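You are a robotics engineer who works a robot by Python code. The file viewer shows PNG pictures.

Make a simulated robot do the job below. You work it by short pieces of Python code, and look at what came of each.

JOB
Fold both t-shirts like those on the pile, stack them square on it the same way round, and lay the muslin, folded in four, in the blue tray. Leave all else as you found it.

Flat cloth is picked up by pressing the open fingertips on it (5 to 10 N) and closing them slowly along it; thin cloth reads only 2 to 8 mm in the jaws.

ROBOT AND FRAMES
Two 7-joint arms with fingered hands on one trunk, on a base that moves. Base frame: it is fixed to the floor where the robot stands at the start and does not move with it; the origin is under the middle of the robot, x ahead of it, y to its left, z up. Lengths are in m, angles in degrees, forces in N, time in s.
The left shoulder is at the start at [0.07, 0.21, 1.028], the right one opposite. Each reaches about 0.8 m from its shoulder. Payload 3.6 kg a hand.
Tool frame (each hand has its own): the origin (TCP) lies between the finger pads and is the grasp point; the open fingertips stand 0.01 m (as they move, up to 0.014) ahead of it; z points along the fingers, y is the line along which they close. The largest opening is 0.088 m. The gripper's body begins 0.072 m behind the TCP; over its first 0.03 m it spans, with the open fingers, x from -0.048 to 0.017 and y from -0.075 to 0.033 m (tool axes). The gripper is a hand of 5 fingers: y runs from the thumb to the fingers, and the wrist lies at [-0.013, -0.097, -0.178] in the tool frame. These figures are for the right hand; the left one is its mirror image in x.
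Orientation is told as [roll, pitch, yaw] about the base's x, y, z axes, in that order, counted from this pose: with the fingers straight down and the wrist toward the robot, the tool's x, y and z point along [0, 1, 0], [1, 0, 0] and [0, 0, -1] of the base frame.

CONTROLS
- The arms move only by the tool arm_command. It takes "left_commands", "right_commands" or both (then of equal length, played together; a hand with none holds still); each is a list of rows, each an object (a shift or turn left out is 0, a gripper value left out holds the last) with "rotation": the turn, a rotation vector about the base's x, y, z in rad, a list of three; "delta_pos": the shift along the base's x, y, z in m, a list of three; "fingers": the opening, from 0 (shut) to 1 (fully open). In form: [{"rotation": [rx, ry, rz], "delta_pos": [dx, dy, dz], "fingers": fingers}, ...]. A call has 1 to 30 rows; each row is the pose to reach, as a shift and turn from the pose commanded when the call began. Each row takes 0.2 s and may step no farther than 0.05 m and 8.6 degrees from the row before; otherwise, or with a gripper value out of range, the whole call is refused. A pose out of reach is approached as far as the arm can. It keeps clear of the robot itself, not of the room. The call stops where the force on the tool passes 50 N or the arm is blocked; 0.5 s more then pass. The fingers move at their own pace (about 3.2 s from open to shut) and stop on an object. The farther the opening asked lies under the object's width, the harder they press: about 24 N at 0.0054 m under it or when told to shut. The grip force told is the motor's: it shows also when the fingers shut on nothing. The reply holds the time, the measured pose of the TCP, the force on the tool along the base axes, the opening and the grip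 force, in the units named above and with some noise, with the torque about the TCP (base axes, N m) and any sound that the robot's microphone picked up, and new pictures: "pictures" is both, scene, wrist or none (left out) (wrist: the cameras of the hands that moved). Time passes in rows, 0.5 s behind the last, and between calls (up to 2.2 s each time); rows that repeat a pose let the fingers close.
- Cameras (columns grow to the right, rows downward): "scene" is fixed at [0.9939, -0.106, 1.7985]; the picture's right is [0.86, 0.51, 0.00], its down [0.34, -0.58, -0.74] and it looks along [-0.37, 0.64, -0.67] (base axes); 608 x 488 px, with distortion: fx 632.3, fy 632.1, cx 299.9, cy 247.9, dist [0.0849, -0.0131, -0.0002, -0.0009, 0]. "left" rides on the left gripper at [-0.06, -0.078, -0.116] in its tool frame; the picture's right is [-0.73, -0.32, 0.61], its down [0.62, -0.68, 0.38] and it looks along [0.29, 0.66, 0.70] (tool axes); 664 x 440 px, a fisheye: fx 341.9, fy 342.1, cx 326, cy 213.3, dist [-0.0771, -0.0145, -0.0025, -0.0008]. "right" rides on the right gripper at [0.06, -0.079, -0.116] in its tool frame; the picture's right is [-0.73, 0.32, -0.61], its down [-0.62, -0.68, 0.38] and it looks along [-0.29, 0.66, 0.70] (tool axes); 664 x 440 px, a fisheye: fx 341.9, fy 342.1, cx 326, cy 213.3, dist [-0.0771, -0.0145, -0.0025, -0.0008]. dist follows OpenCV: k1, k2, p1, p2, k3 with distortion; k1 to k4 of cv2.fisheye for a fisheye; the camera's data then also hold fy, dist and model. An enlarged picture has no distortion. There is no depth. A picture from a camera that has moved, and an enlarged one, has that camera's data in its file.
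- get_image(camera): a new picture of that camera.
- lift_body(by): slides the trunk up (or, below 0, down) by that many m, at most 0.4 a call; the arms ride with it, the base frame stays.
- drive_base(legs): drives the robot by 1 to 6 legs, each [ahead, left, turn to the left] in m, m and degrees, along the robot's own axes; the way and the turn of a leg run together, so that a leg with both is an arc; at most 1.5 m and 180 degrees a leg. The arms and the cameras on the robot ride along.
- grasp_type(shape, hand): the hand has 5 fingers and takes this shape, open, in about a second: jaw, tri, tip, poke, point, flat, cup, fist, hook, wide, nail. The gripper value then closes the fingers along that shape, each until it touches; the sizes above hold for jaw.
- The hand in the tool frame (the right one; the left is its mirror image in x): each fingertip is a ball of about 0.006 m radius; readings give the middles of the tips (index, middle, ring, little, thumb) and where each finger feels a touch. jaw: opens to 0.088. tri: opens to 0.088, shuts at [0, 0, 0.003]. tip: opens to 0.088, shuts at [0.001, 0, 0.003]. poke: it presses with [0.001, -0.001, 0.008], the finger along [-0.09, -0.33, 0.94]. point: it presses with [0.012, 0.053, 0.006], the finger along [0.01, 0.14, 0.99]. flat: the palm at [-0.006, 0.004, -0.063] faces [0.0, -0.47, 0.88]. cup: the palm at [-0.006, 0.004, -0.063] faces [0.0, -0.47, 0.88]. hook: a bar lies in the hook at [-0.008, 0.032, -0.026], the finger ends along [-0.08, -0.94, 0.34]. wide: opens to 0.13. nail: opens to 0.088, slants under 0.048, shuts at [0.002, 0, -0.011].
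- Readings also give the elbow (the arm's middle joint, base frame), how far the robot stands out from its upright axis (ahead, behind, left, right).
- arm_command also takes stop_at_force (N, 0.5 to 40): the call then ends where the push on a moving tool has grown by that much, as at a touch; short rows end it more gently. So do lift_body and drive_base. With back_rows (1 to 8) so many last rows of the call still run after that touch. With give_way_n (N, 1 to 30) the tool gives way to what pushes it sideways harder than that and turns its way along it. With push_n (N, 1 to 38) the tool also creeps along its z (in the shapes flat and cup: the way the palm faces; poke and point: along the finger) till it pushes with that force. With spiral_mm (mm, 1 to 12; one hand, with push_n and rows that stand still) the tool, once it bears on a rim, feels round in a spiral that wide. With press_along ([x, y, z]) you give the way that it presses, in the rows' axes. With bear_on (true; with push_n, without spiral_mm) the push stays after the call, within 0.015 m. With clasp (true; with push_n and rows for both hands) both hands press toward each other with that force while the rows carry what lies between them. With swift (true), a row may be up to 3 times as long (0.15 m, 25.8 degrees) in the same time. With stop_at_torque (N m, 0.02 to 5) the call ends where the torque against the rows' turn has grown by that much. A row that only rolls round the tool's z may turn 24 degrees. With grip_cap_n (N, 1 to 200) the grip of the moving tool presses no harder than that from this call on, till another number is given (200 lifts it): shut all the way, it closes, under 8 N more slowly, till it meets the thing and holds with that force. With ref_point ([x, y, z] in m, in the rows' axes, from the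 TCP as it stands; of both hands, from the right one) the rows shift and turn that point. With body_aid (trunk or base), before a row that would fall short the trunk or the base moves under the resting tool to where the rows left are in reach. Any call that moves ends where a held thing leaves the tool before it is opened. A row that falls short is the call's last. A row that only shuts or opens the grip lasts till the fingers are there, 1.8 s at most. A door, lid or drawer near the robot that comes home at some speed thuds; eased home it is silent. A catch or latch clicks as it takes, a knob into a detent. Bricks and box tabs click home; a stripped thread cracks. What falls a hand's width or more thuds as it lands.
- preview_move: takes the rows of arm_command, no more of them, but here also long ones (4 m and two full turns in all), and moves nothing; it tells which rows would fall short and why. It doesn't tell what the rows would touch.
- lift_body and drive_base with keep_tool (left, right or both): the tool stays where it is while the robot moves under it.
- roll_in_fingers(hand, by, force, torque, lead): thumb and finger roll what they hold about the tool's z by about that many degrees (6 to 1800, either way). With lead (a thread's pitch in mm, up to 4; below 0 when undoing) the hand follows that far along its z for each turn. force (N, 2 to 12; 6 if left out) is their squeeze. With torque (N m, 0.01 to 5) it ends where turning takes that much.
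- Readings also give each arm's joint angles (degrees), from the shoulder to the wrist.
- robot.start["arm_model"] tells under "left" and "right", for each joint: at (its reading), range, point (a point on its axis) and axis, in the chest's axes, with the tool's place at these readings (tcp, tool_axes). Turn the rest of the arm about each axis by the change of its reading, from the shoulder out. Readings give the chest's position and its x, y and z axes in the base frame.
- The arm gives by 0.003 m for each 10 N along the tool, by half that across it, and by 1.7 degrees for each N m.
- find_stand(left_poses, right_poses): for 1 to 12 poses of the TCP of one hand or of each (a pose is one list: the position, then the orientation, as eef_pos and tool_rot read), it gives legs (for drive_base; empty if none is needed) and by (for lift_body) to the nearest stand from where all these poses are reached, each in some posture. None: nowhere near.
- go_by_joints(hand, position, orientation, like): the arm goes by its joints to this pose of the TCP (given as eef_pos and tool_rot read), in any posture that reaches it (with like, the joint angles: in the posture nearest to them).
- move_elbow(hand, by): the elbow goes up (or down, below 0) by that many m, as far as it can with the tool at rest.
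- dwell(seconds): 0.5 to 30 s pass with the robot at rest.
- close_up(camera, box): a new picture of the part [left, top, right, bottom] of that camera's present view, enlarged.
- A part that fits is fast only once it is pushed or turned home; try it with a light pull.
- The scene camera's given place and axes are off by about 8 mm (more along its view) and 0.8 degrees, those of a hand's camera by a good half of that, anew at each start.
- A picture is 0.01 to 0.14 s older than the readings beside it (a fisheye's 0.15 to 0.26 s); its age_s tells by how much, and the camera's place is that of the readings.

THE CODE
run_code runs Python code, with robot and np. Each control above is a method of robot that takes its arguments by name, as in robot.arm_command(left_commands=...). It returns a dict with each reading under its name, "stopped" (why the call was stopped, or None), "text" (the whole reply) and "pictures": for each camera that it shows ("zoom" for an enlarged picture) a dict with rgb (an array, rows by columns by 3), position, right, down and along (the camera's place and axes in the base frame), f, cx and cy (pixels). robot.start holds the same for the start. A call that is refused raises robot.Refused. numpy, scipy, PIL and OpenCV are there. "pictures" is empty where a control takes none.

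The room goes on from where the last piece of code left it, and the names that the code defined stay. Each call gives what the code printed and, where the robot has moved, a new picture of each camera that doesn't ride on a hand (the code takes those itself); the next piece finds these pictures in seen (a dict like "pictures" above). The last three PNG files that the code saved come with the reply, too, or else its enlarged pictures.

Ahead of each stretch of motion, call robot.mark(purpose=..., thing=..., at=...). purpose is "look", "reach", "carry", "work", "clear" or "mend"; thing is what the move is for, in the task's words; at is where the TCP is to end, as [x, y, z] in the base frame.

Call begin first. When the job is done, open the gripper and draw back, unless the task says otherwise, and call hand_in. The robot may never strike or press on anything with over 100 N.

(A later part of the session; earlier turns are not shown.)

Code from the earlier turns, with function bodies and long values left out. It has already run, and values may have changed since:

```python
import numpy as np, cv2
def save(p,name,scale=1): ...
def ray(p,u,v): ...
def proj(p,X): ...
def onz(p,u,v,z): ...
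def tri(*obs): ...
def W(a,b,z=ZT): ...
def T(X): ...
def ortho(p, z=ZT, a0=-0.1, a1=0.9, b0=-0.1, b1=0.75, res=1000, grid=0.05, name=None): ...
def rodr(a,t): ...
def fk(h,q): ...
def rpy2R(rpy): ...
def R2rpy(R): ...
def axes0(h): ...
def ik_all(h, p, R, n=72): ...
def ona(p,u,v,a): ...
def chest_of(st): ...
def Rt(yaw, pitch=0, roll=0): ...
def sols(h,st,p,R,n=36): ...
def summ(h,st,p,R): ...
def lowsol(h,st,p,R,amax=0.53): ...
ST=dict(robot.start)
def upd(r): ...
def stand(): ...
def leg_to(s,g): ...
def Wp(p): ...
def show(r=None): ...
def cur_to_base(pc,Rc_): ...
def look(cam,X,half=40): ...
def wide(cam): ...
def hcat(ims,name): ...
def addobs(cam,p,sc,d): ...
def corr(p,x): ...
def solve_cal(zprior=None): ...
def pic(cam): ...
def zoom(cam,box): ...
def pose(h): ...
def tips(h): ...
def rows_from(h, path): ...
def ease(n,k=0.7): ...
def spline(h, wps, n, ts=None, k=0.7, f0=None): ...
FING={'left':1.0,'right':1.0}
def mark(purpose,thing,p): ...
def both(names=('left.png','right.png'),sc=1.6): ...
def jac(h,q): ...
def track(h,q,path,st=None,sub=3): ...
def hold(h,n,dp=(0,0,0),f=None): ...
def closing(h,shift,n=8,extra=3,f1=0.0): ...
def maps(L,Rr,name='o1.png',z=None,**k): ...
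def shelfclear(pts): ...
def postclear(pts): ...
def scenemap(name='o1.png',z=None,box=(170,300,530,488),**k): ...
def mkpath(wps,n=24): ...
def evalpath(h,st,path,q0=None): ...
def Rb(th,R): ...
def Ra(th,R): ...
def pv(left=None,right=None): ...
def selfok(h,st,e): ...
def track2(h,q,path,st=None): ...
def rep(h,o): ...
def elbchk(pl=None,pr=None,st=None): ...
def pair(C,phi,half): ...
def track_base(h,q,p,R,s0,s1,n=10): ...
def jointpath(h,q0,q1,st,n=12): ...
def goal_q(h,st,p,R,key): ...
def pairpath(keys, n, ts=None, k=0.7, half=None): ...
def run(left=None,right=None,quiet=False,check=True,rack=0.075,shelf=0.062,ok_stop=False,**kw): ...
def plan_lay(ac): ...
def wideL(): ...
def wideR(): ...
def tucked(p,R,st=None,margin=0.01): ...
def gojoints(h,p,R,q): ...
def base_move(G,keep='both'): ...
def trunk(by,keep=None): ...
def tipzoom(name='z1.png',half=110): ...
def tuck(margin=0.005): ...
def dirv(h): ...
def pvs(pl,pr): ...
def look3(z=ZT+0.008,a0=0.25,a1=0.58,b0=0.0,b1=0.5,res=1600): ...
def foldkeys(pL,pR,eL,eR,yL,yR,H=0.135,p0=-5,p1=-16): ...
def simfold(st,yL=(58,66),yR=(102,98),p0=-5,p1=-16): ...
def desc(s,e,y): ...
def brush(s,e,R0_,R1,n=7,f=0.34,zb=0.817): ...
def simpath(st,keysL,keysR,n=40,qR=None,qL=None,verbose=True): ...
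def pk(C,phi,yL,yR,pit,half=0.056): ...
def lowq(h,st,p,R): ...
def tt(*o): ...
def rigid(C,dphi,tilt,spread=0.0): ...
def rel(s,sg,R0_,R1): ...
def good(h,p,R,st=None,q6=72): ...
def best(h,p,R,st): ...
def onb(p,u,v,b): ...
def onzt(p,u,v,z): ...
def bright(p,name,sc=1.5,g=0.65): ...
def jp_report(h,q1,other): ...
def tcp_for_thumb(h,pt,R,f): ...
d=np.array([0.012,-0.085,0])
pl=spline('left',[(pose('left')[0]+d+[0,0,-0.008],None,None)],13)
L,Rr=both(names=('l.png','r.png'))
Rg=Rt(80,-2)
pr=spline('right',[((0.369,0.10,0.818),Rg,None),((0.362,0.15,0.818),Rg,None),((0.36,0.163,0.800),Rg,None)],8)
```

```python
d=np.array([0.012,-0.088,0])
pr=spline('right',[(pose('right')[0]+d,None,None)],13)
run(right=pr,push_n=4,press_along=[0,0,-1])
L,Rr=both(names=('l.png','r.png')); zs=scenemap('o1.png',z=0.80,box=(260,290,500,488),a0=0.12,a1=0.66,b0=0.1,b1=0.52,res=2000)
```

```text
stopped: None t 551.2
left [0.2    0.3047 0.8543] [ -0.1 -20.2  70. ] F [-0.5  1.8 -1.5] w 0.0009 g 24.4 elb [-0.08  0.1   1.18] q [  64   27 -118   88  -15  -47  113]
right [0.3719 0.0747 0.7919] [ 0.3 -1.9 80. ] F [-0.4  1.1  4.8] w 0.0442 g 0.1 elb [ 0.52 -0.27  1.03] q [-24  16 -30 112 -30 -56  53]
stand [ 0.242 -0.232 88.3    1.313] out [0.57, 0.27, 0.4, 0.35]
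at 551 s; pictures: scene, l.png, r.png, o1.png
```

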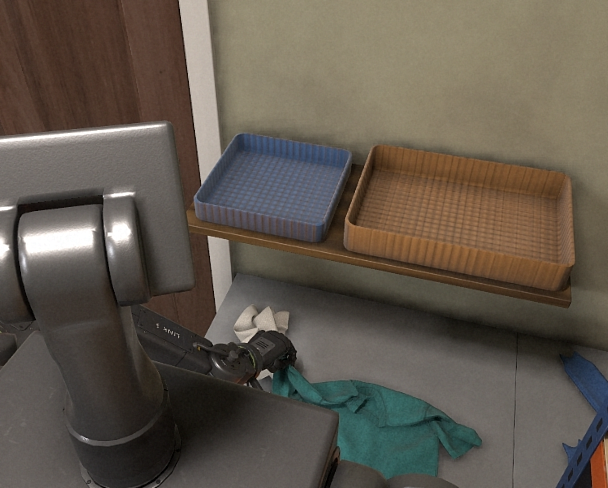

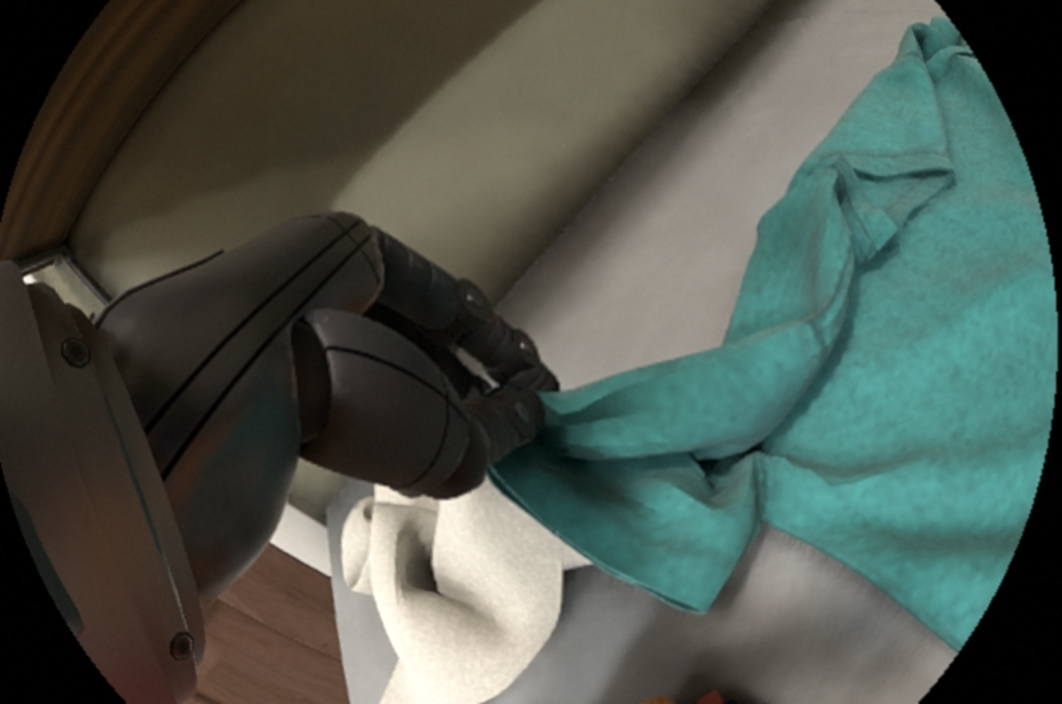

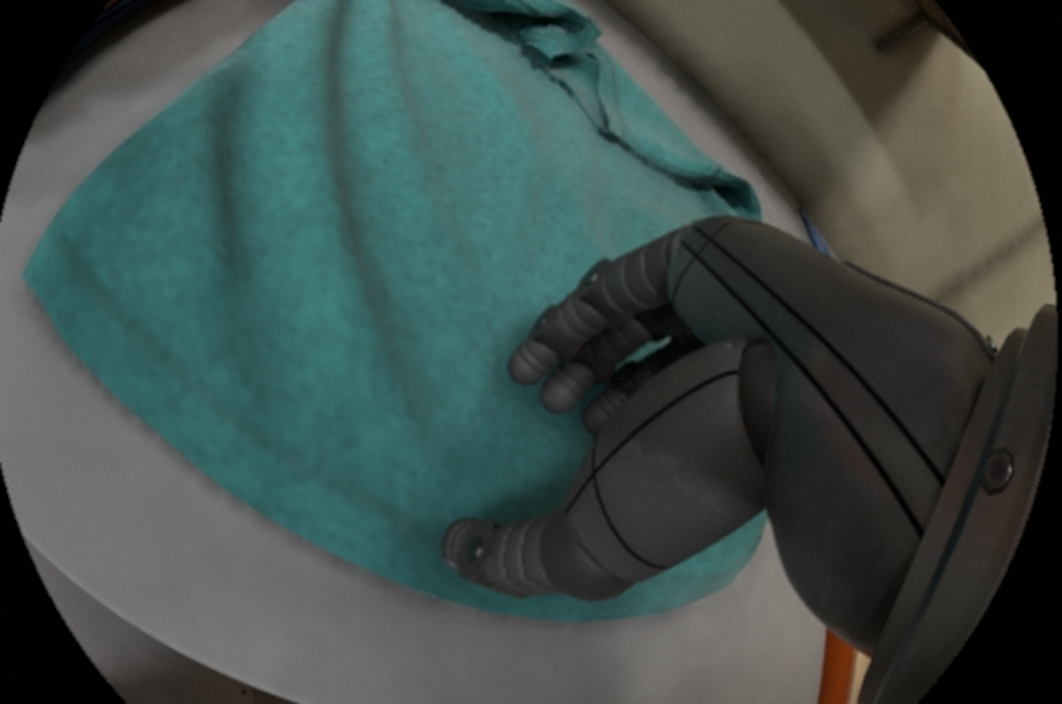

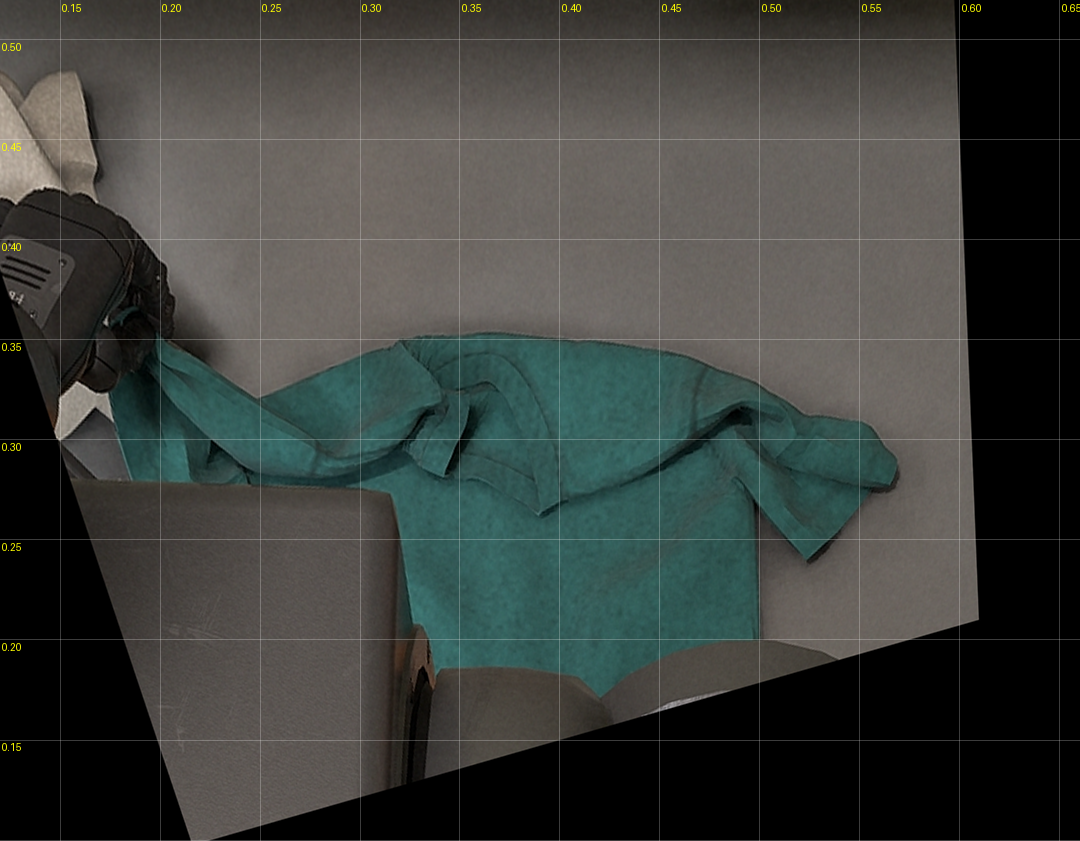

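```python
Rg=Rt(96,-6); c=np.array([0.404,0.279,0])
p0=pose('right')[0]
pr=spline('right',[(p0+[0.002,0.012,0.03],Rt(82,-3),0.5),((0.392,0.20,0.85),Rt(91,-5),0.47),(c+[0,0,0.835],Rg,0.45)],13)
rep('right',track2('right',ST['right_joint angles'],pr))
mark('reach','teal t-shirt (right collar tip)',c+[0,0,0.798])
run(right=pr)
L,Rr=both(names=(None,None)); zr=zoom('right',[200,190,420,410]); zl=zoom('left',[480,40,640,200]); bright(zr,'r.png',1.5); bright(zl,'l.png',1.5); ortho(zr,z=0.795,a0=0.33,a1=0.50,b0=0.22,b1=0.38,res=5000,grid=0.01,name='o1.png'); print(np.round(tips('right'),3))
```

```text
right shelf 0.189 rack 0.087 q6 -62 q4 92..118 flags [] end [ 10  21 -31  92   4 -50  29] [ 0.55 -0.1   1.03]
stopped: None t 554.4
left [0.2004 0.3048 0.8543] [ -0.1 -20.2  70. ] F [-0.4  1.9 -1.4] w 0.0009 g 23.5 elb [-0.08  0.09  1.18] q [  64   27 -118   89  -15  -48  113]
right [0.4047 0.2789 0.8337] [ 0.1 -6.1 95.8] F [ 0.8 -1.2  0.7] w 0.0405 g 0.0 elb [ 0.55 -0.1   1.03] q [ 10  22 -31  92   4 -50  29]
stand [ 0.242 -0.232 88.3    1.312] out [0.57, 0.27, 0.4, 0.38]
[[0.397 0.304 0.833]
 [0.411 0.306 0.834]
 [0.425 0.307 0.837]
 [0.438 0.309 0.847]
 [0.407 0.253 0.828]]
at 554 s; pictures: scene, r.png, l.png, o1.png
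```

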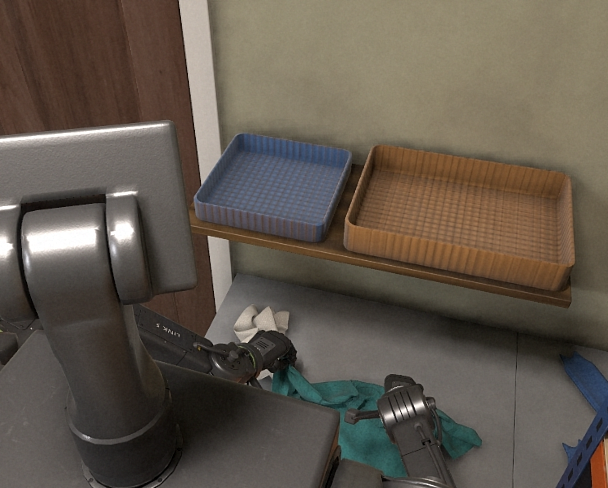

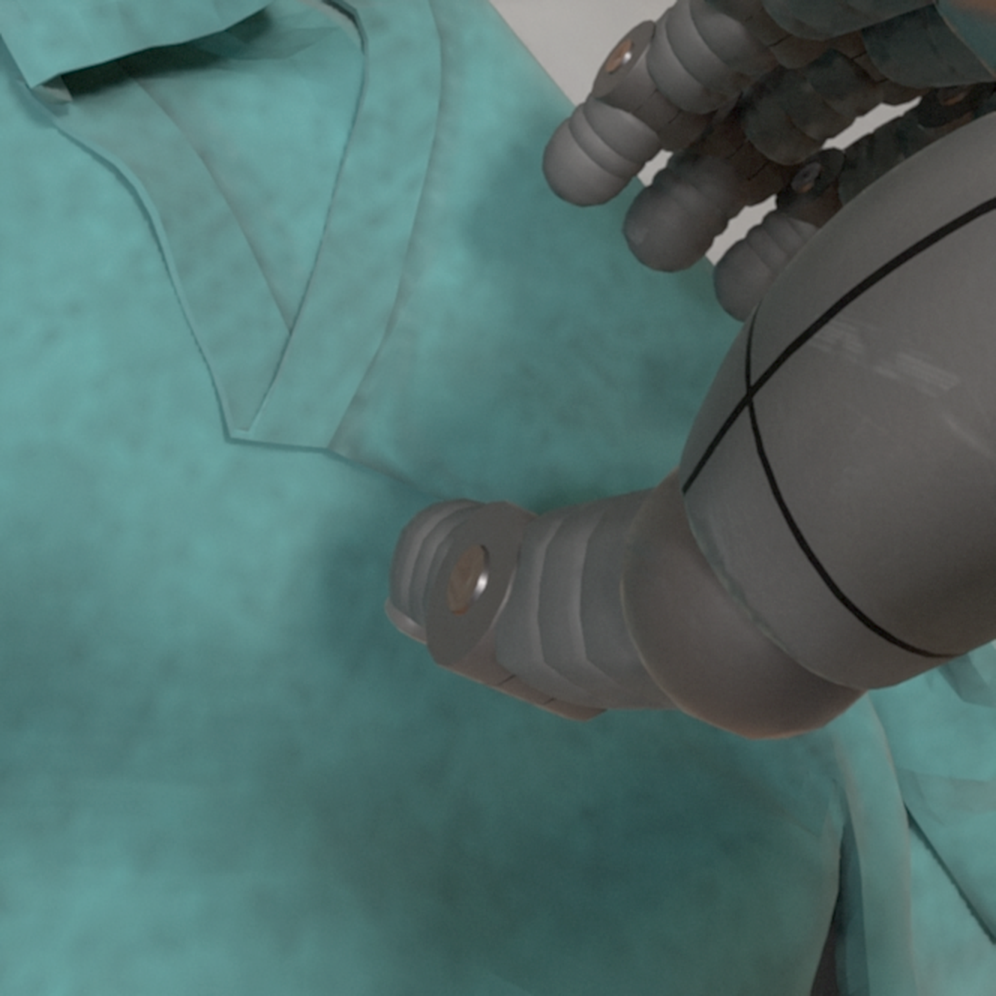

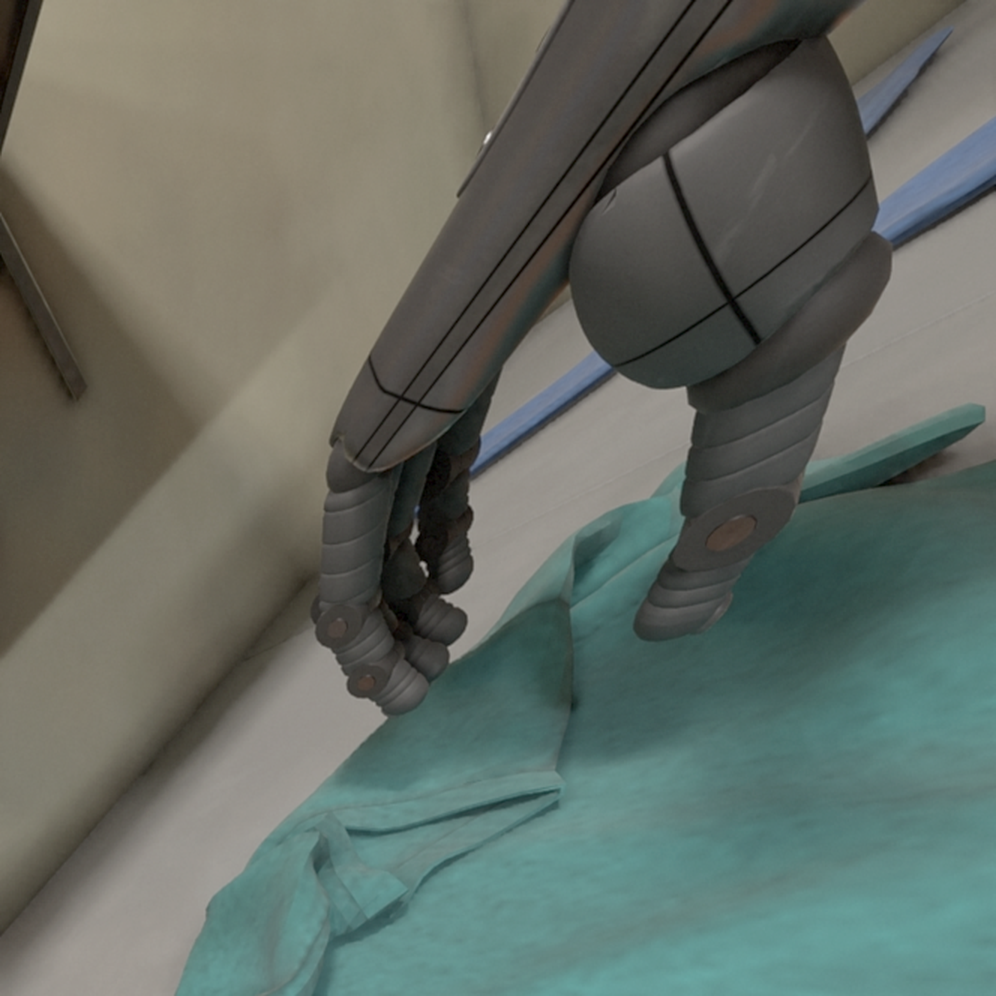

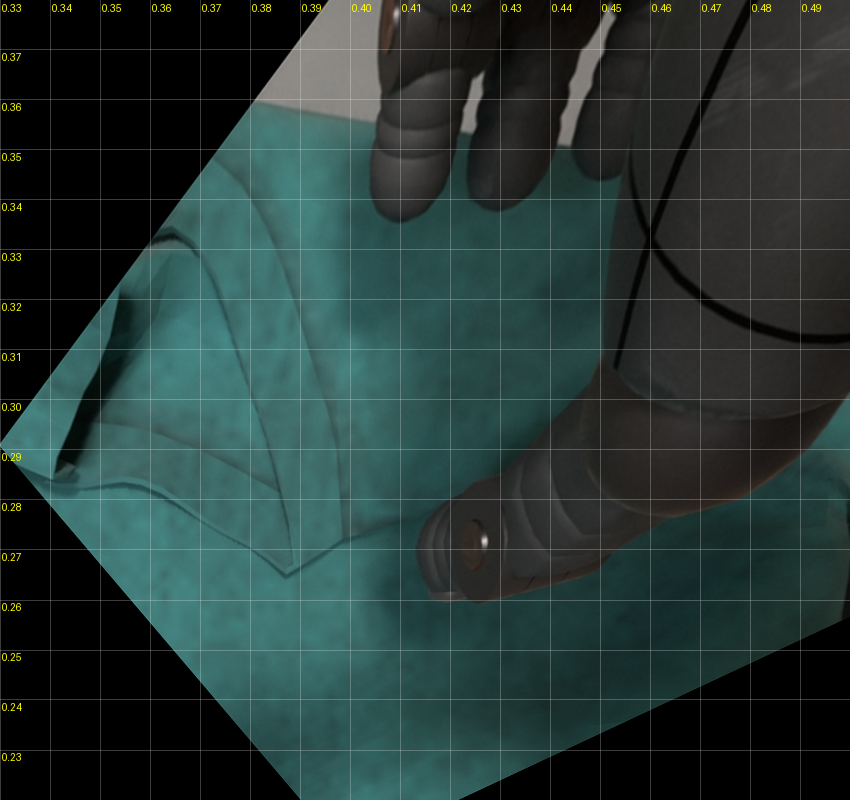

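```python
print(tt((zr,228/1.5,440/1.5),(zl,563/1.5,797/1.5)))
tuck()
Rg=Rt(97,-3); c=np.array([0.405,0.287,0])
pr=spline('right',[(c+[0,0,0.812],Rg,None),(c+[0,0,0.7975],Rg,None)],5)
run(right=pr)
p0=pose('right')[0]; d=dirv('right'); pr=[]
for i in range(1,9):
    t=i/8; pr.append((c+[0,0,0.7975]+d*0.003*t,Rt(97,-3-7*t),0.45*(1-t)))
pr+=[pr[-1]]*3
mark('work','teal t-shirt (pinch the collar flap)',pr[-1][0])
run(right=pr,ok_stop=True)
zr=zoom('right',[200,190,420,410]); zl=zoom('left',[480,40,640,200]); bright(zr,'r.png',1.5); bright(zl,'l.png',1.5)
```

```text
(array([0.388, 0.267, 0.79 ]), [0.0006, 0.0006])
tuck: now [ 0.556 -0.098  1.03 ] lowest [ 0.471 -0.124  1.008] innermost [ 0.471 -0.124  1.008]
stopped: None t 555.5
left [0.2003 0.305  0.8542] [ -0.1 -20.2  70. ] F [-0.5  1.8 -1.3] w 0.0009 g 23.8 elb [-0.08  0.09  1.18] q [  64   27 -118   89  -15  -48  113]
right [0.4045 0.2792 0.8335] [ 0.  -6.  95.7] F [ 0.4 -0.6  0.2] w 0.0405 g 0.1 elb [ 0.5  -0.12  1.01] q [  5  11 -17  92   3 -51  13]
stand [ 0.242 -0.232 88.3    1.312] out [0.57, 0.27, 0.4, 0.32]
stopped: None t 557.1
left [0.2003 0.3049 0.8542] [ -0.1 -20.2  70. ] F [-0.6  1.5 -1.6] w 0.0009 g 23.6 elb [-0.08  0.09  1.18] q [  64   27 -118   89  -15  -48  113]
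right [0.4047 0.2868 0.7973] [ 0.  -3.  97.4] F [ 0.4 -0.2  0.5] w 0.0405 g 0.0 elb [ 0.51 -0.1   1.02] q [  9  12 -22  82   6 -47  14]
stand [ 0.242 -0.232 88.3    1.312] out [0.58, 0.27, 0.4, 0.33]
stopped: stopped in row 10 (right hand): the held thing left the tool; the commanded pose is now the measured one t 559.3
left [0.2002 0.3048 0.8543] [ -0.1 -20.2  70. ] F [-0.7  1.5 -1.4] w 0.0009 g 24.4 elb [-0.08  0.09  1.18] q [  64   27 -118   89  -15  -48  113]
right [0.4051 0.2902 0.7978] [  0.2 -10.1  96.8] F [ 1.2 -0.   0. ] w 0.0009 g 0.1 elb [ 0.51 -0.11  1.01] q [  6  12 -20  82   2 -38  15]
stand [ 0.242 -0.232 88.3    1.312] out [0.57, 0.27, 0.4, 0.33]
at 560 s; pictures: scene, r.png, l.png
```

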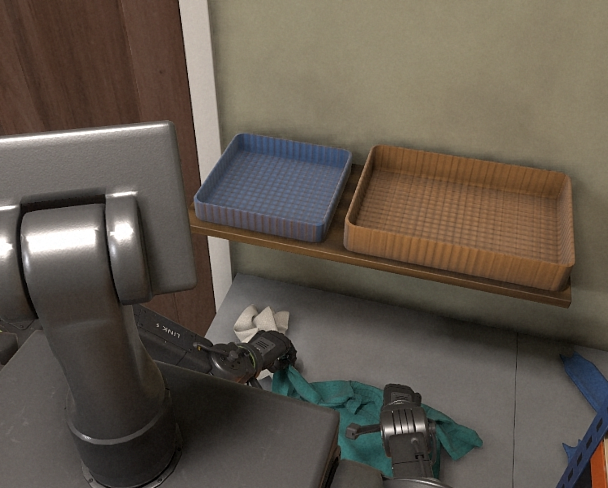

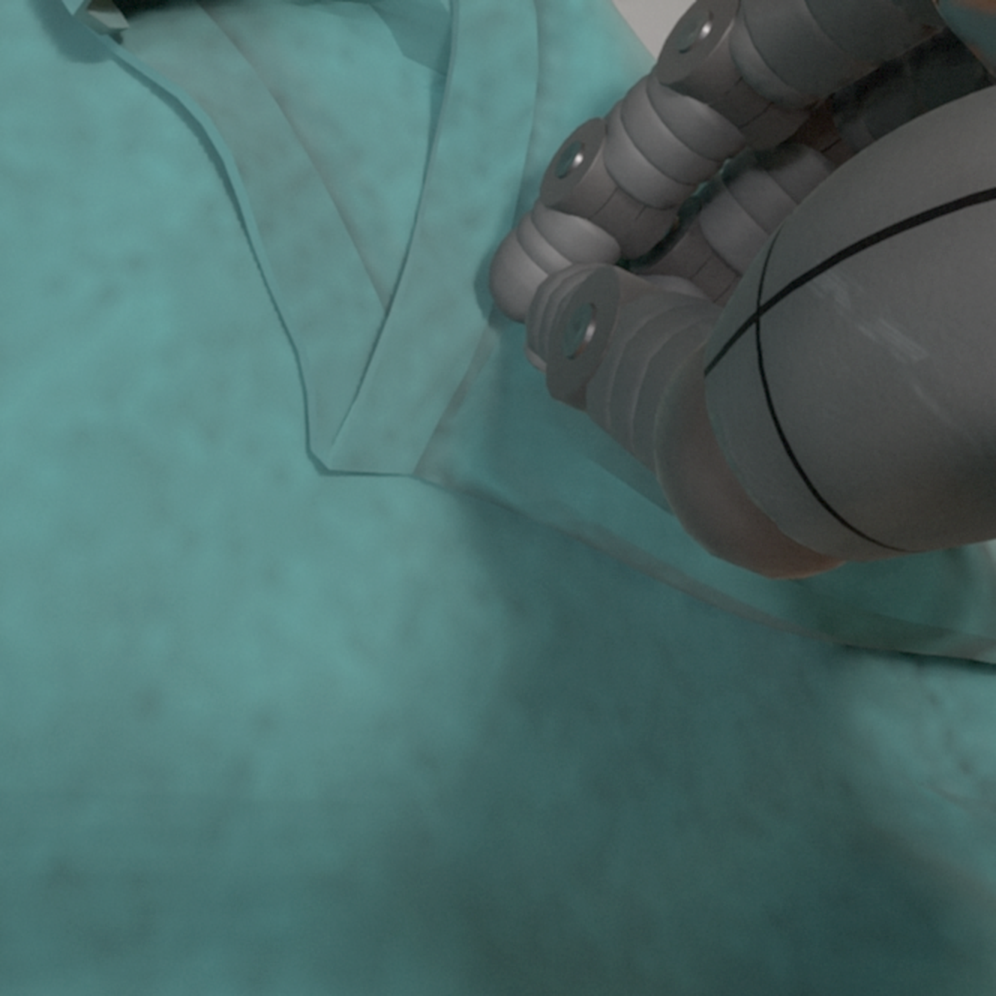

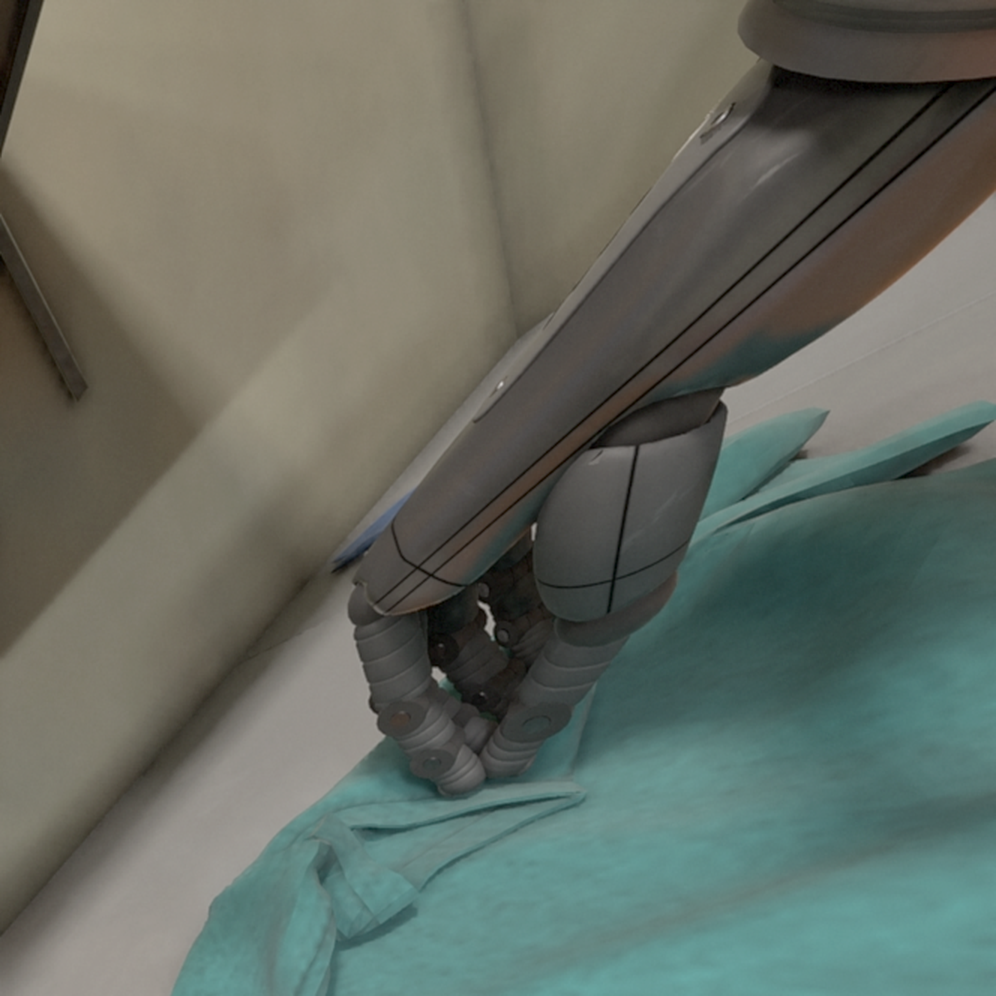

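```python
FING['right']=0.0
print([onzt(zr,u/1.5,v/1.5,0.79) for u,v in ((328,473),(415,473),(520,520),(700,595))])
Rg=Rt(99,-5); thp=np.array([0.4065,0.2545,0.790]); f=0.45
g0=tcp_for_thumb('right',thp,Rg,f); print(g0)
p0=pose('right')[0]
pr=spline('right',[(p0+[0,-0.001,0.016],Rt(98,-8),0.05),(g0+[0,0,0.022],Rg,0.42),(g0+[0,0,0.012],Rg,f),(g0,Rg,f)],13,ts=[0.2,0.65,0.8,1.0],k=0.3)
mark('mend','teal t-shirt (pinch the collar flap again)',g0)
run(right=pr,ok_stop=True); print(np.round(tips('right'),4))
zr=zoom('right',[200,190,420,410]); zl=zoom('left',[480,40,640,200]); bright(zr,'r.png',1.5); bright(zl,'l.png',1.5)
```

```text
[array([0.391, 0.263, 0.79 ]), array([0.399, 0.269, 0.79 ]), array([0.412, 0.274, 0.79 ]), array([0.438, 0.283, 0.79 ])]
[0.40246376 0.27998381 0.79426498]
stopped: None t 563.2
left [0.2001 0.3048 0.8544] [ -0.1 -20.2  70. ] F [-0.8  1.6 -1.5] w 0.0009 g 24.0 elb [-0.08  0.09  1.18] q [  64   27 -118   89  -15  -48  113]
right [0.4027 0.2801 0.795 ] [-0.  -4.9 98.9] F [ 0.3 -0.5  2.2] w 0.036 g 0.0 elb [ 0.51 -0.11  1.02] q [  8  13 -22  83   6 -44  13]
stand [ 0.242 -0.232 88.3    1.312] out [0.57, 0.27, 0.4, 0.34]
[[0.394  0.306  0.7933]
 [0.4083 0.3064 0.7939]
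 [0.4217 0.3093 0.7975]
 [0.4343 0.312  0.8068]
 [0.4069 0.255  0.7896]]
at 563 s; pictures: scene, r.png, l.png
```

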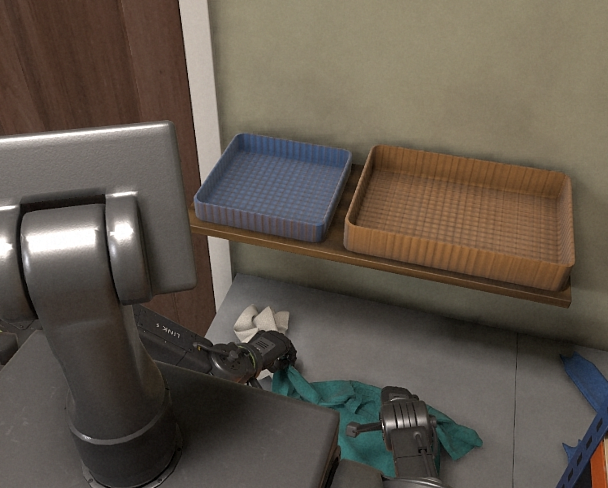

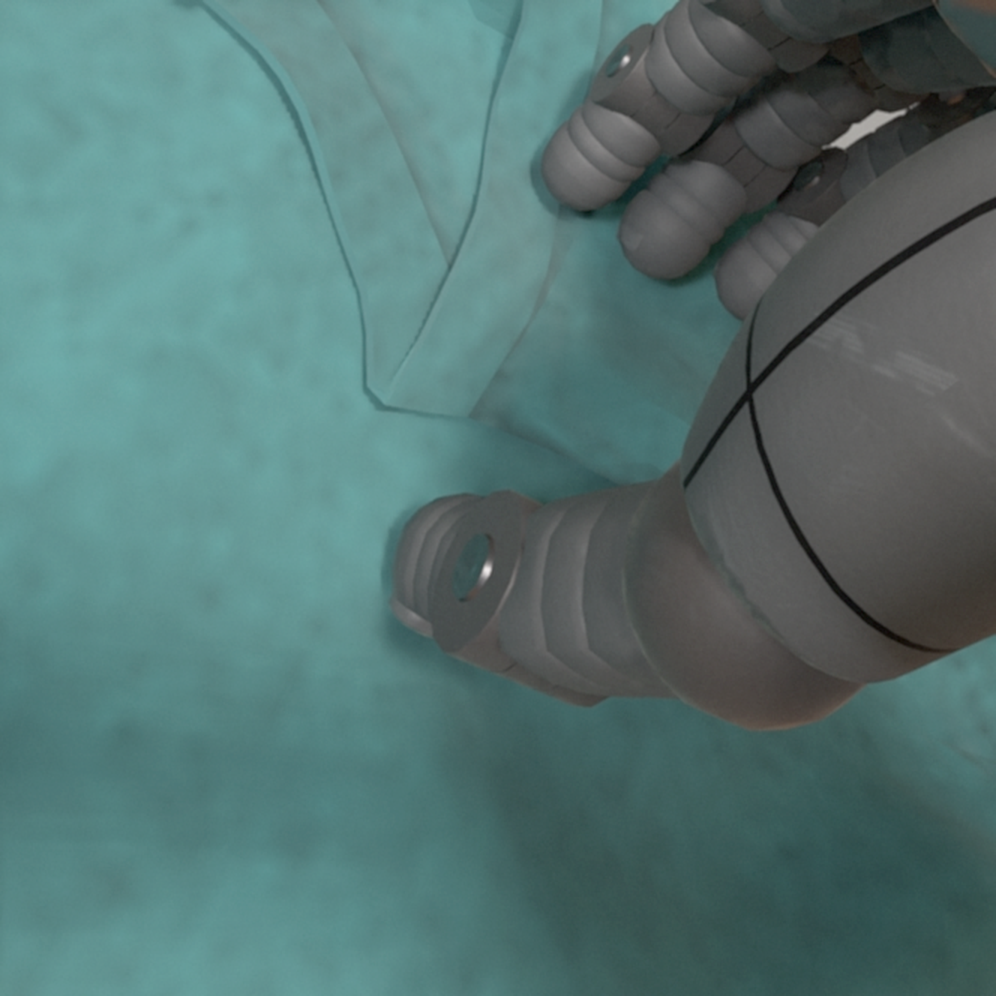

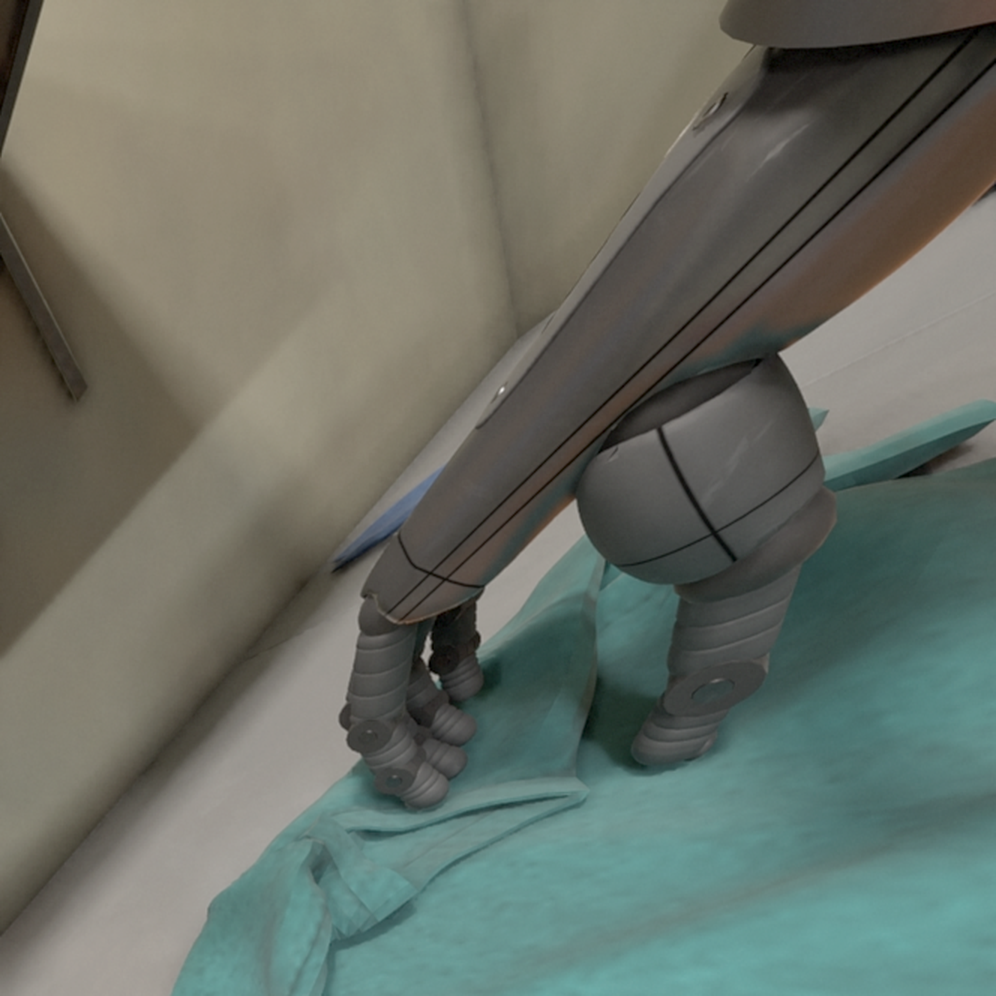

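```python
pr=[]; th0=np.array([0.4069,0.255,0.7905])
for i in range(1,10):
    f=0.45*(1-i/9); gap=0.013+0.087*f; pit=-np.degrees(np.arcsin(0.0035/gap)); R_=Rt(99,pit)
    pr.append((tcp_for_thumb('right',th0+dirv('right')*0.004*i/9,R_,f),R_,f))
pr+=[pr[-1]]*3
print(np.round(pr[0][0],4),np.round(pr[-1][0],4))
mark('work','teal t-shirt (pinch the collar flap)',pr[-1][0])
run(right=pr,ok_stop=True); print(np.round(tips('right'),4))
zr=zoom('right',[200,190,420,410]); zl=zoom('left',[480,40,640,200]); bright(zr,'r.png',1.5); bright(zl,'l.png',1.5)
```

```text
[0.4031 0.2788 0.7942] [0.4054 0.2646 0.7942]
stopped: None t 566.1
left [0.2001 0.3048 0.8543] [ -0.1 -20.2  70. ] F [-0.8  1.6 -1.8] w 0.0009 g 23.9 elb [-0.08  0.09  1.18] q [  64   27 -118   88  -15  -47  113]
right [0.4049 0.2645 0.7939] [  0.  -15.5  99.3] F [-0.2 -0.9  0.7] w 0.006 g 24.6 elb [ 0.51 -0.15  1.01] q [  0  14 -20  86   1 -30  14]
stand [ 0.242 -0.232 88.3    1.312] out [0.57, 0.27, 0.4, 0.34]
[[0.3975 0.2724 0.7932]
 [0.4136 0.277  0.7939]
 [0.4264 0.2733 0.795 ]
 [0.44   0.2733 0.8051]
 [0.4057 0.2675 0.7982]]
at 566 s; pictures: scene, r.png, l.png
```

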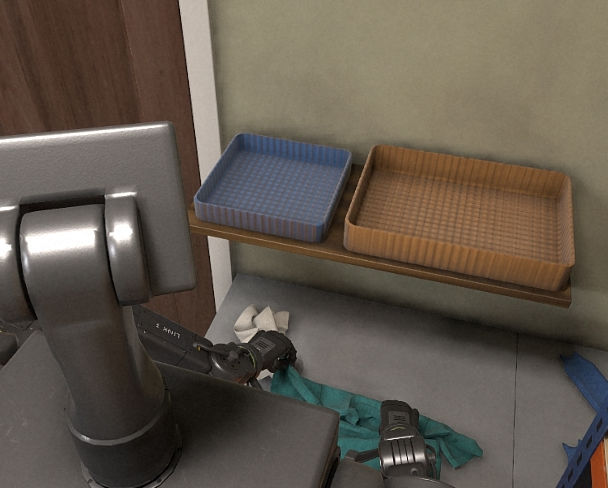

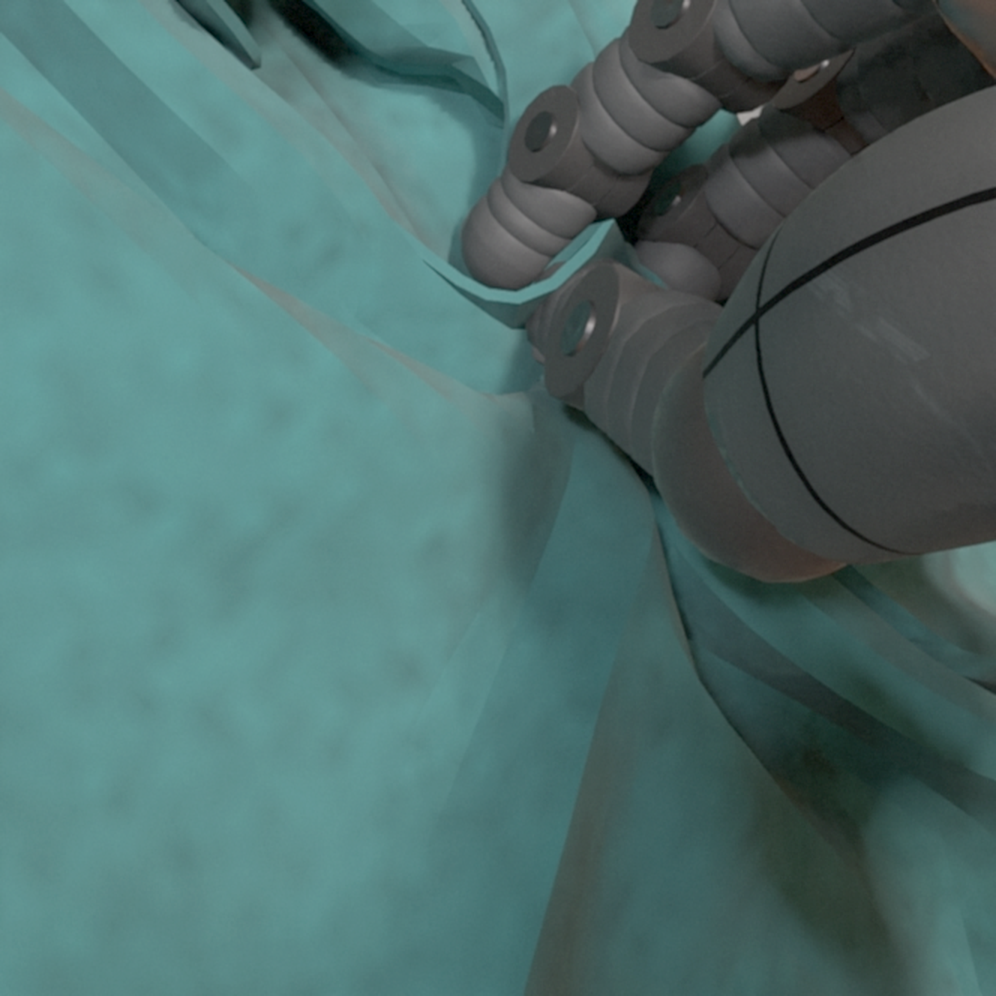

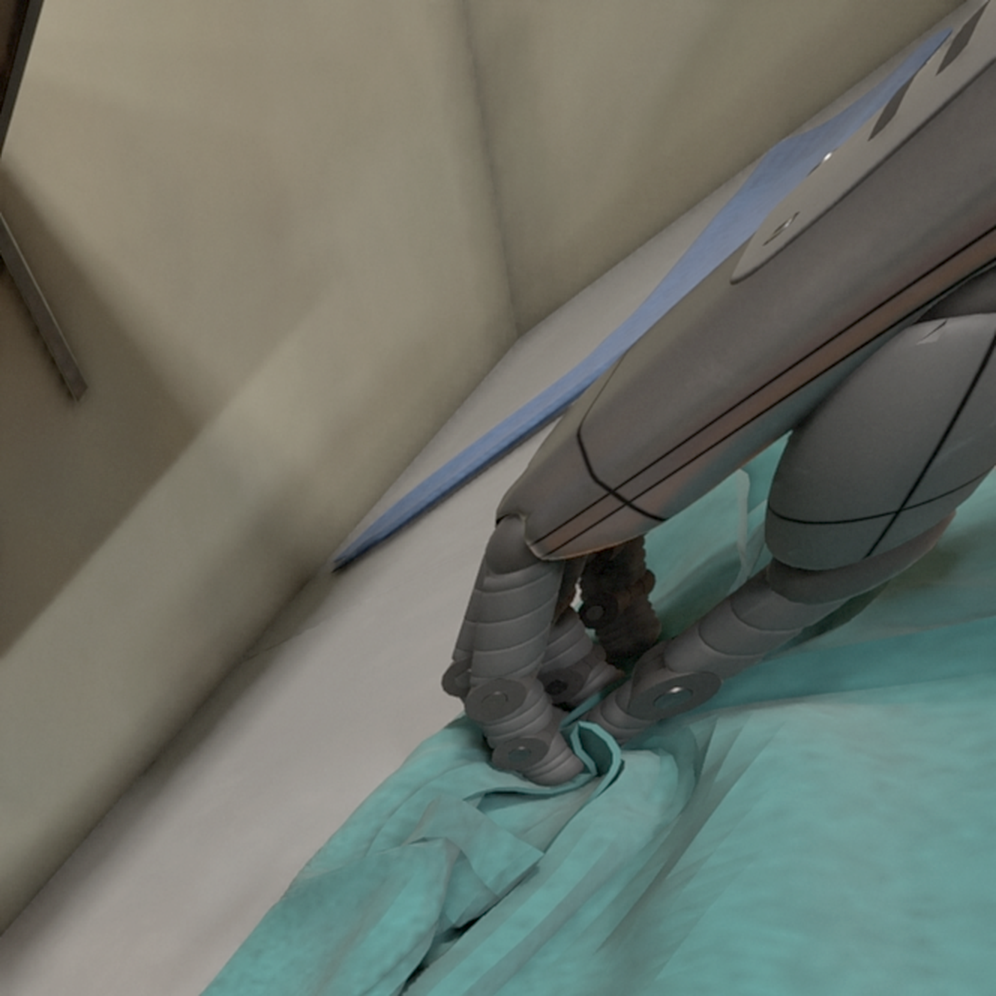

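```python
pr=spline('right',[((0.406,0.272,0.82),Rt(98,-15),None),((0.408,0.30,0.85),Rt(97,-15),None)],7)
mark('work','teal t-shirt (turn the collar flap back)',(0.415,0.42,0.81))
run(right=pr,ok_stop=True)
L,Rr=both(names=('l.png','r.png'))
```

```text
stopped: None t 568.4
left [0.2002 0.3048 0.8543] [ -0.1 -20.2  70. ] F [-0.9  1.7 -1.6] w 0.0009 g 23.6 elb [-0.08  0.09  1.18] q [  64   27 -118   89  -15  -48  113]
right [0.4079 0.2999 0.8493] [  0.  -15.2  97. ] F [ 0.2 -1.1 -0.8] w 0.002 g 24.2 elb [ 0.51 -0.12  1.01] q [  5  13 -18  92   2 -41  15]
stand [ 0.242 -0.232 88.3    1.312] out [0.58, 0.27, 0.4, 0.34]
at 569 s; pictures: scene, l.png, r.png
```

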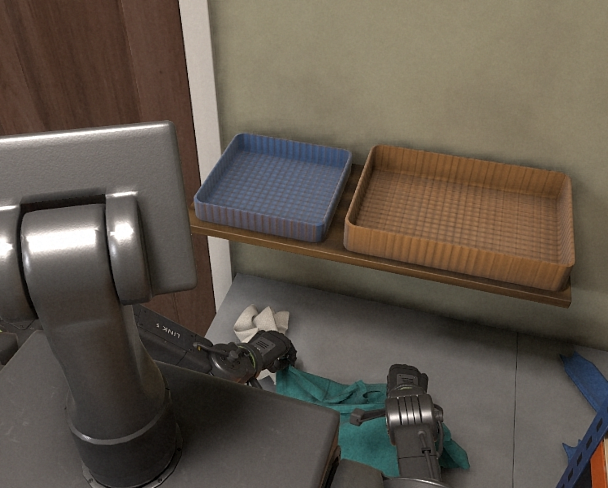

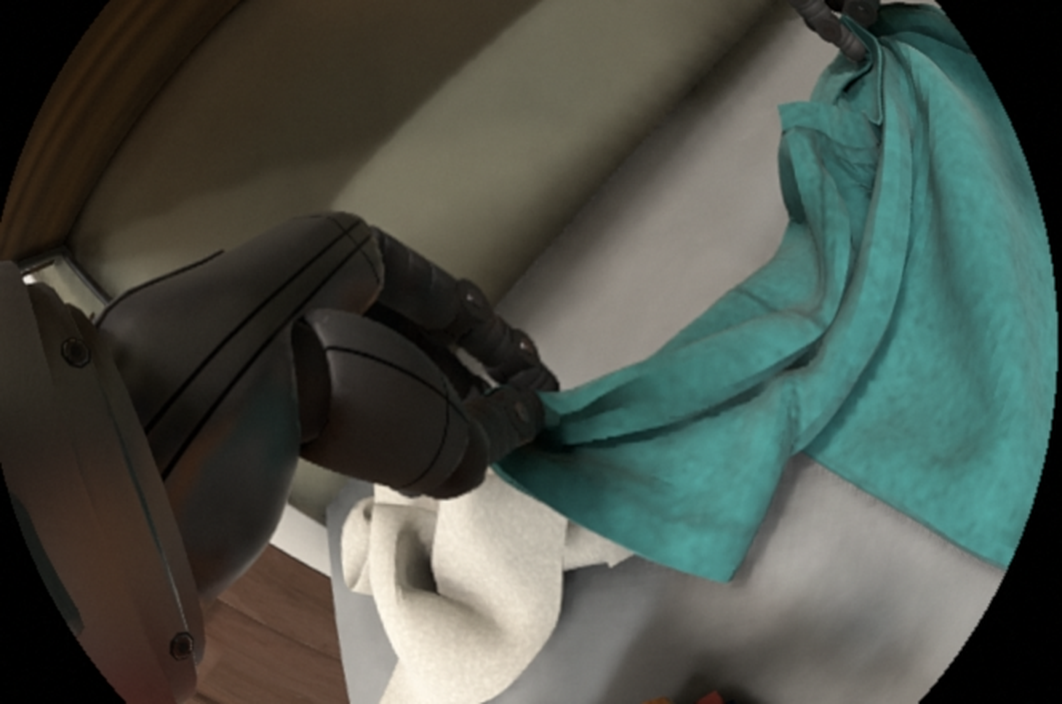

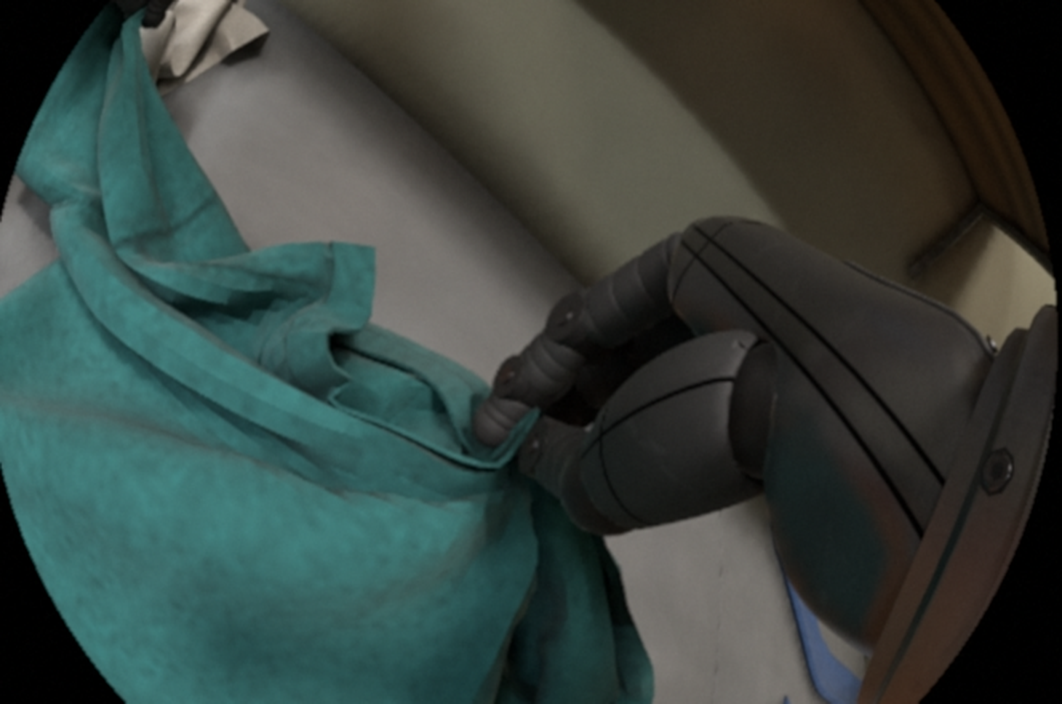

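```python
Rg=Rt(97,-32); g=np.array([0.408,0.292,0.824])
pr=spline('right',[(g,Rg,None)],5)+[(g,Rg,0.08),(g,Rg,0.16),(g,Rg,0.16)]
rep('right',track2('right',ST['right_joint angles'],pr))
mark('mend','teal t-shirt (let the back drop, keep the collar)',g)
run(right=pr,ok_stop=True); print(np.round(tips('right'),4))
zr=zoom('right',[200,190,420,410]); zl=zoom('left',[480,20,640,180]); bright(zr,'r.png',1.5); bright(zl,'l.png',1.5)
```

```text
right shelf 0.196 rack 0.122 q6 -37 q4 84..91 flags [] end [ -3   7 -13  84  -9 -11  17] [ 0.49 -0.16  1.01]
stopped: None t 571.0
left [0.2002 0.3049 0.8542] [ -0.1 -20.2  70. ] F [-0.5  1.4 -1.7] w 0.0009 g 24.2 elb [-0.08  0.09  1.18] q [  64   27 -118   88  -15  -47  113]
right [0.4083 0.2926 0.8245] [  0.2 -31.9  96.7] F [ 1.5 -1.3 -0.3] w 0.0131 g 0.0 elb [ 0.49 -0.16  1.01] q [ -3   8 -12  84  -8 -11  16]
stand [ 0.242 -0.232 88.3    1.312] out [0.57, 0.27, 0.4, 0.3]
[[0.4018 0.305  0.8292]
 [0.4164 0.3063 0.8286]
 [0.4297 0.3069 0.8323]
 [0.4435 0.3041 0.8406]
 [0.4093 0.2817 0.8146]]
at 571 s; pictures: scene, r.png, l.png
```

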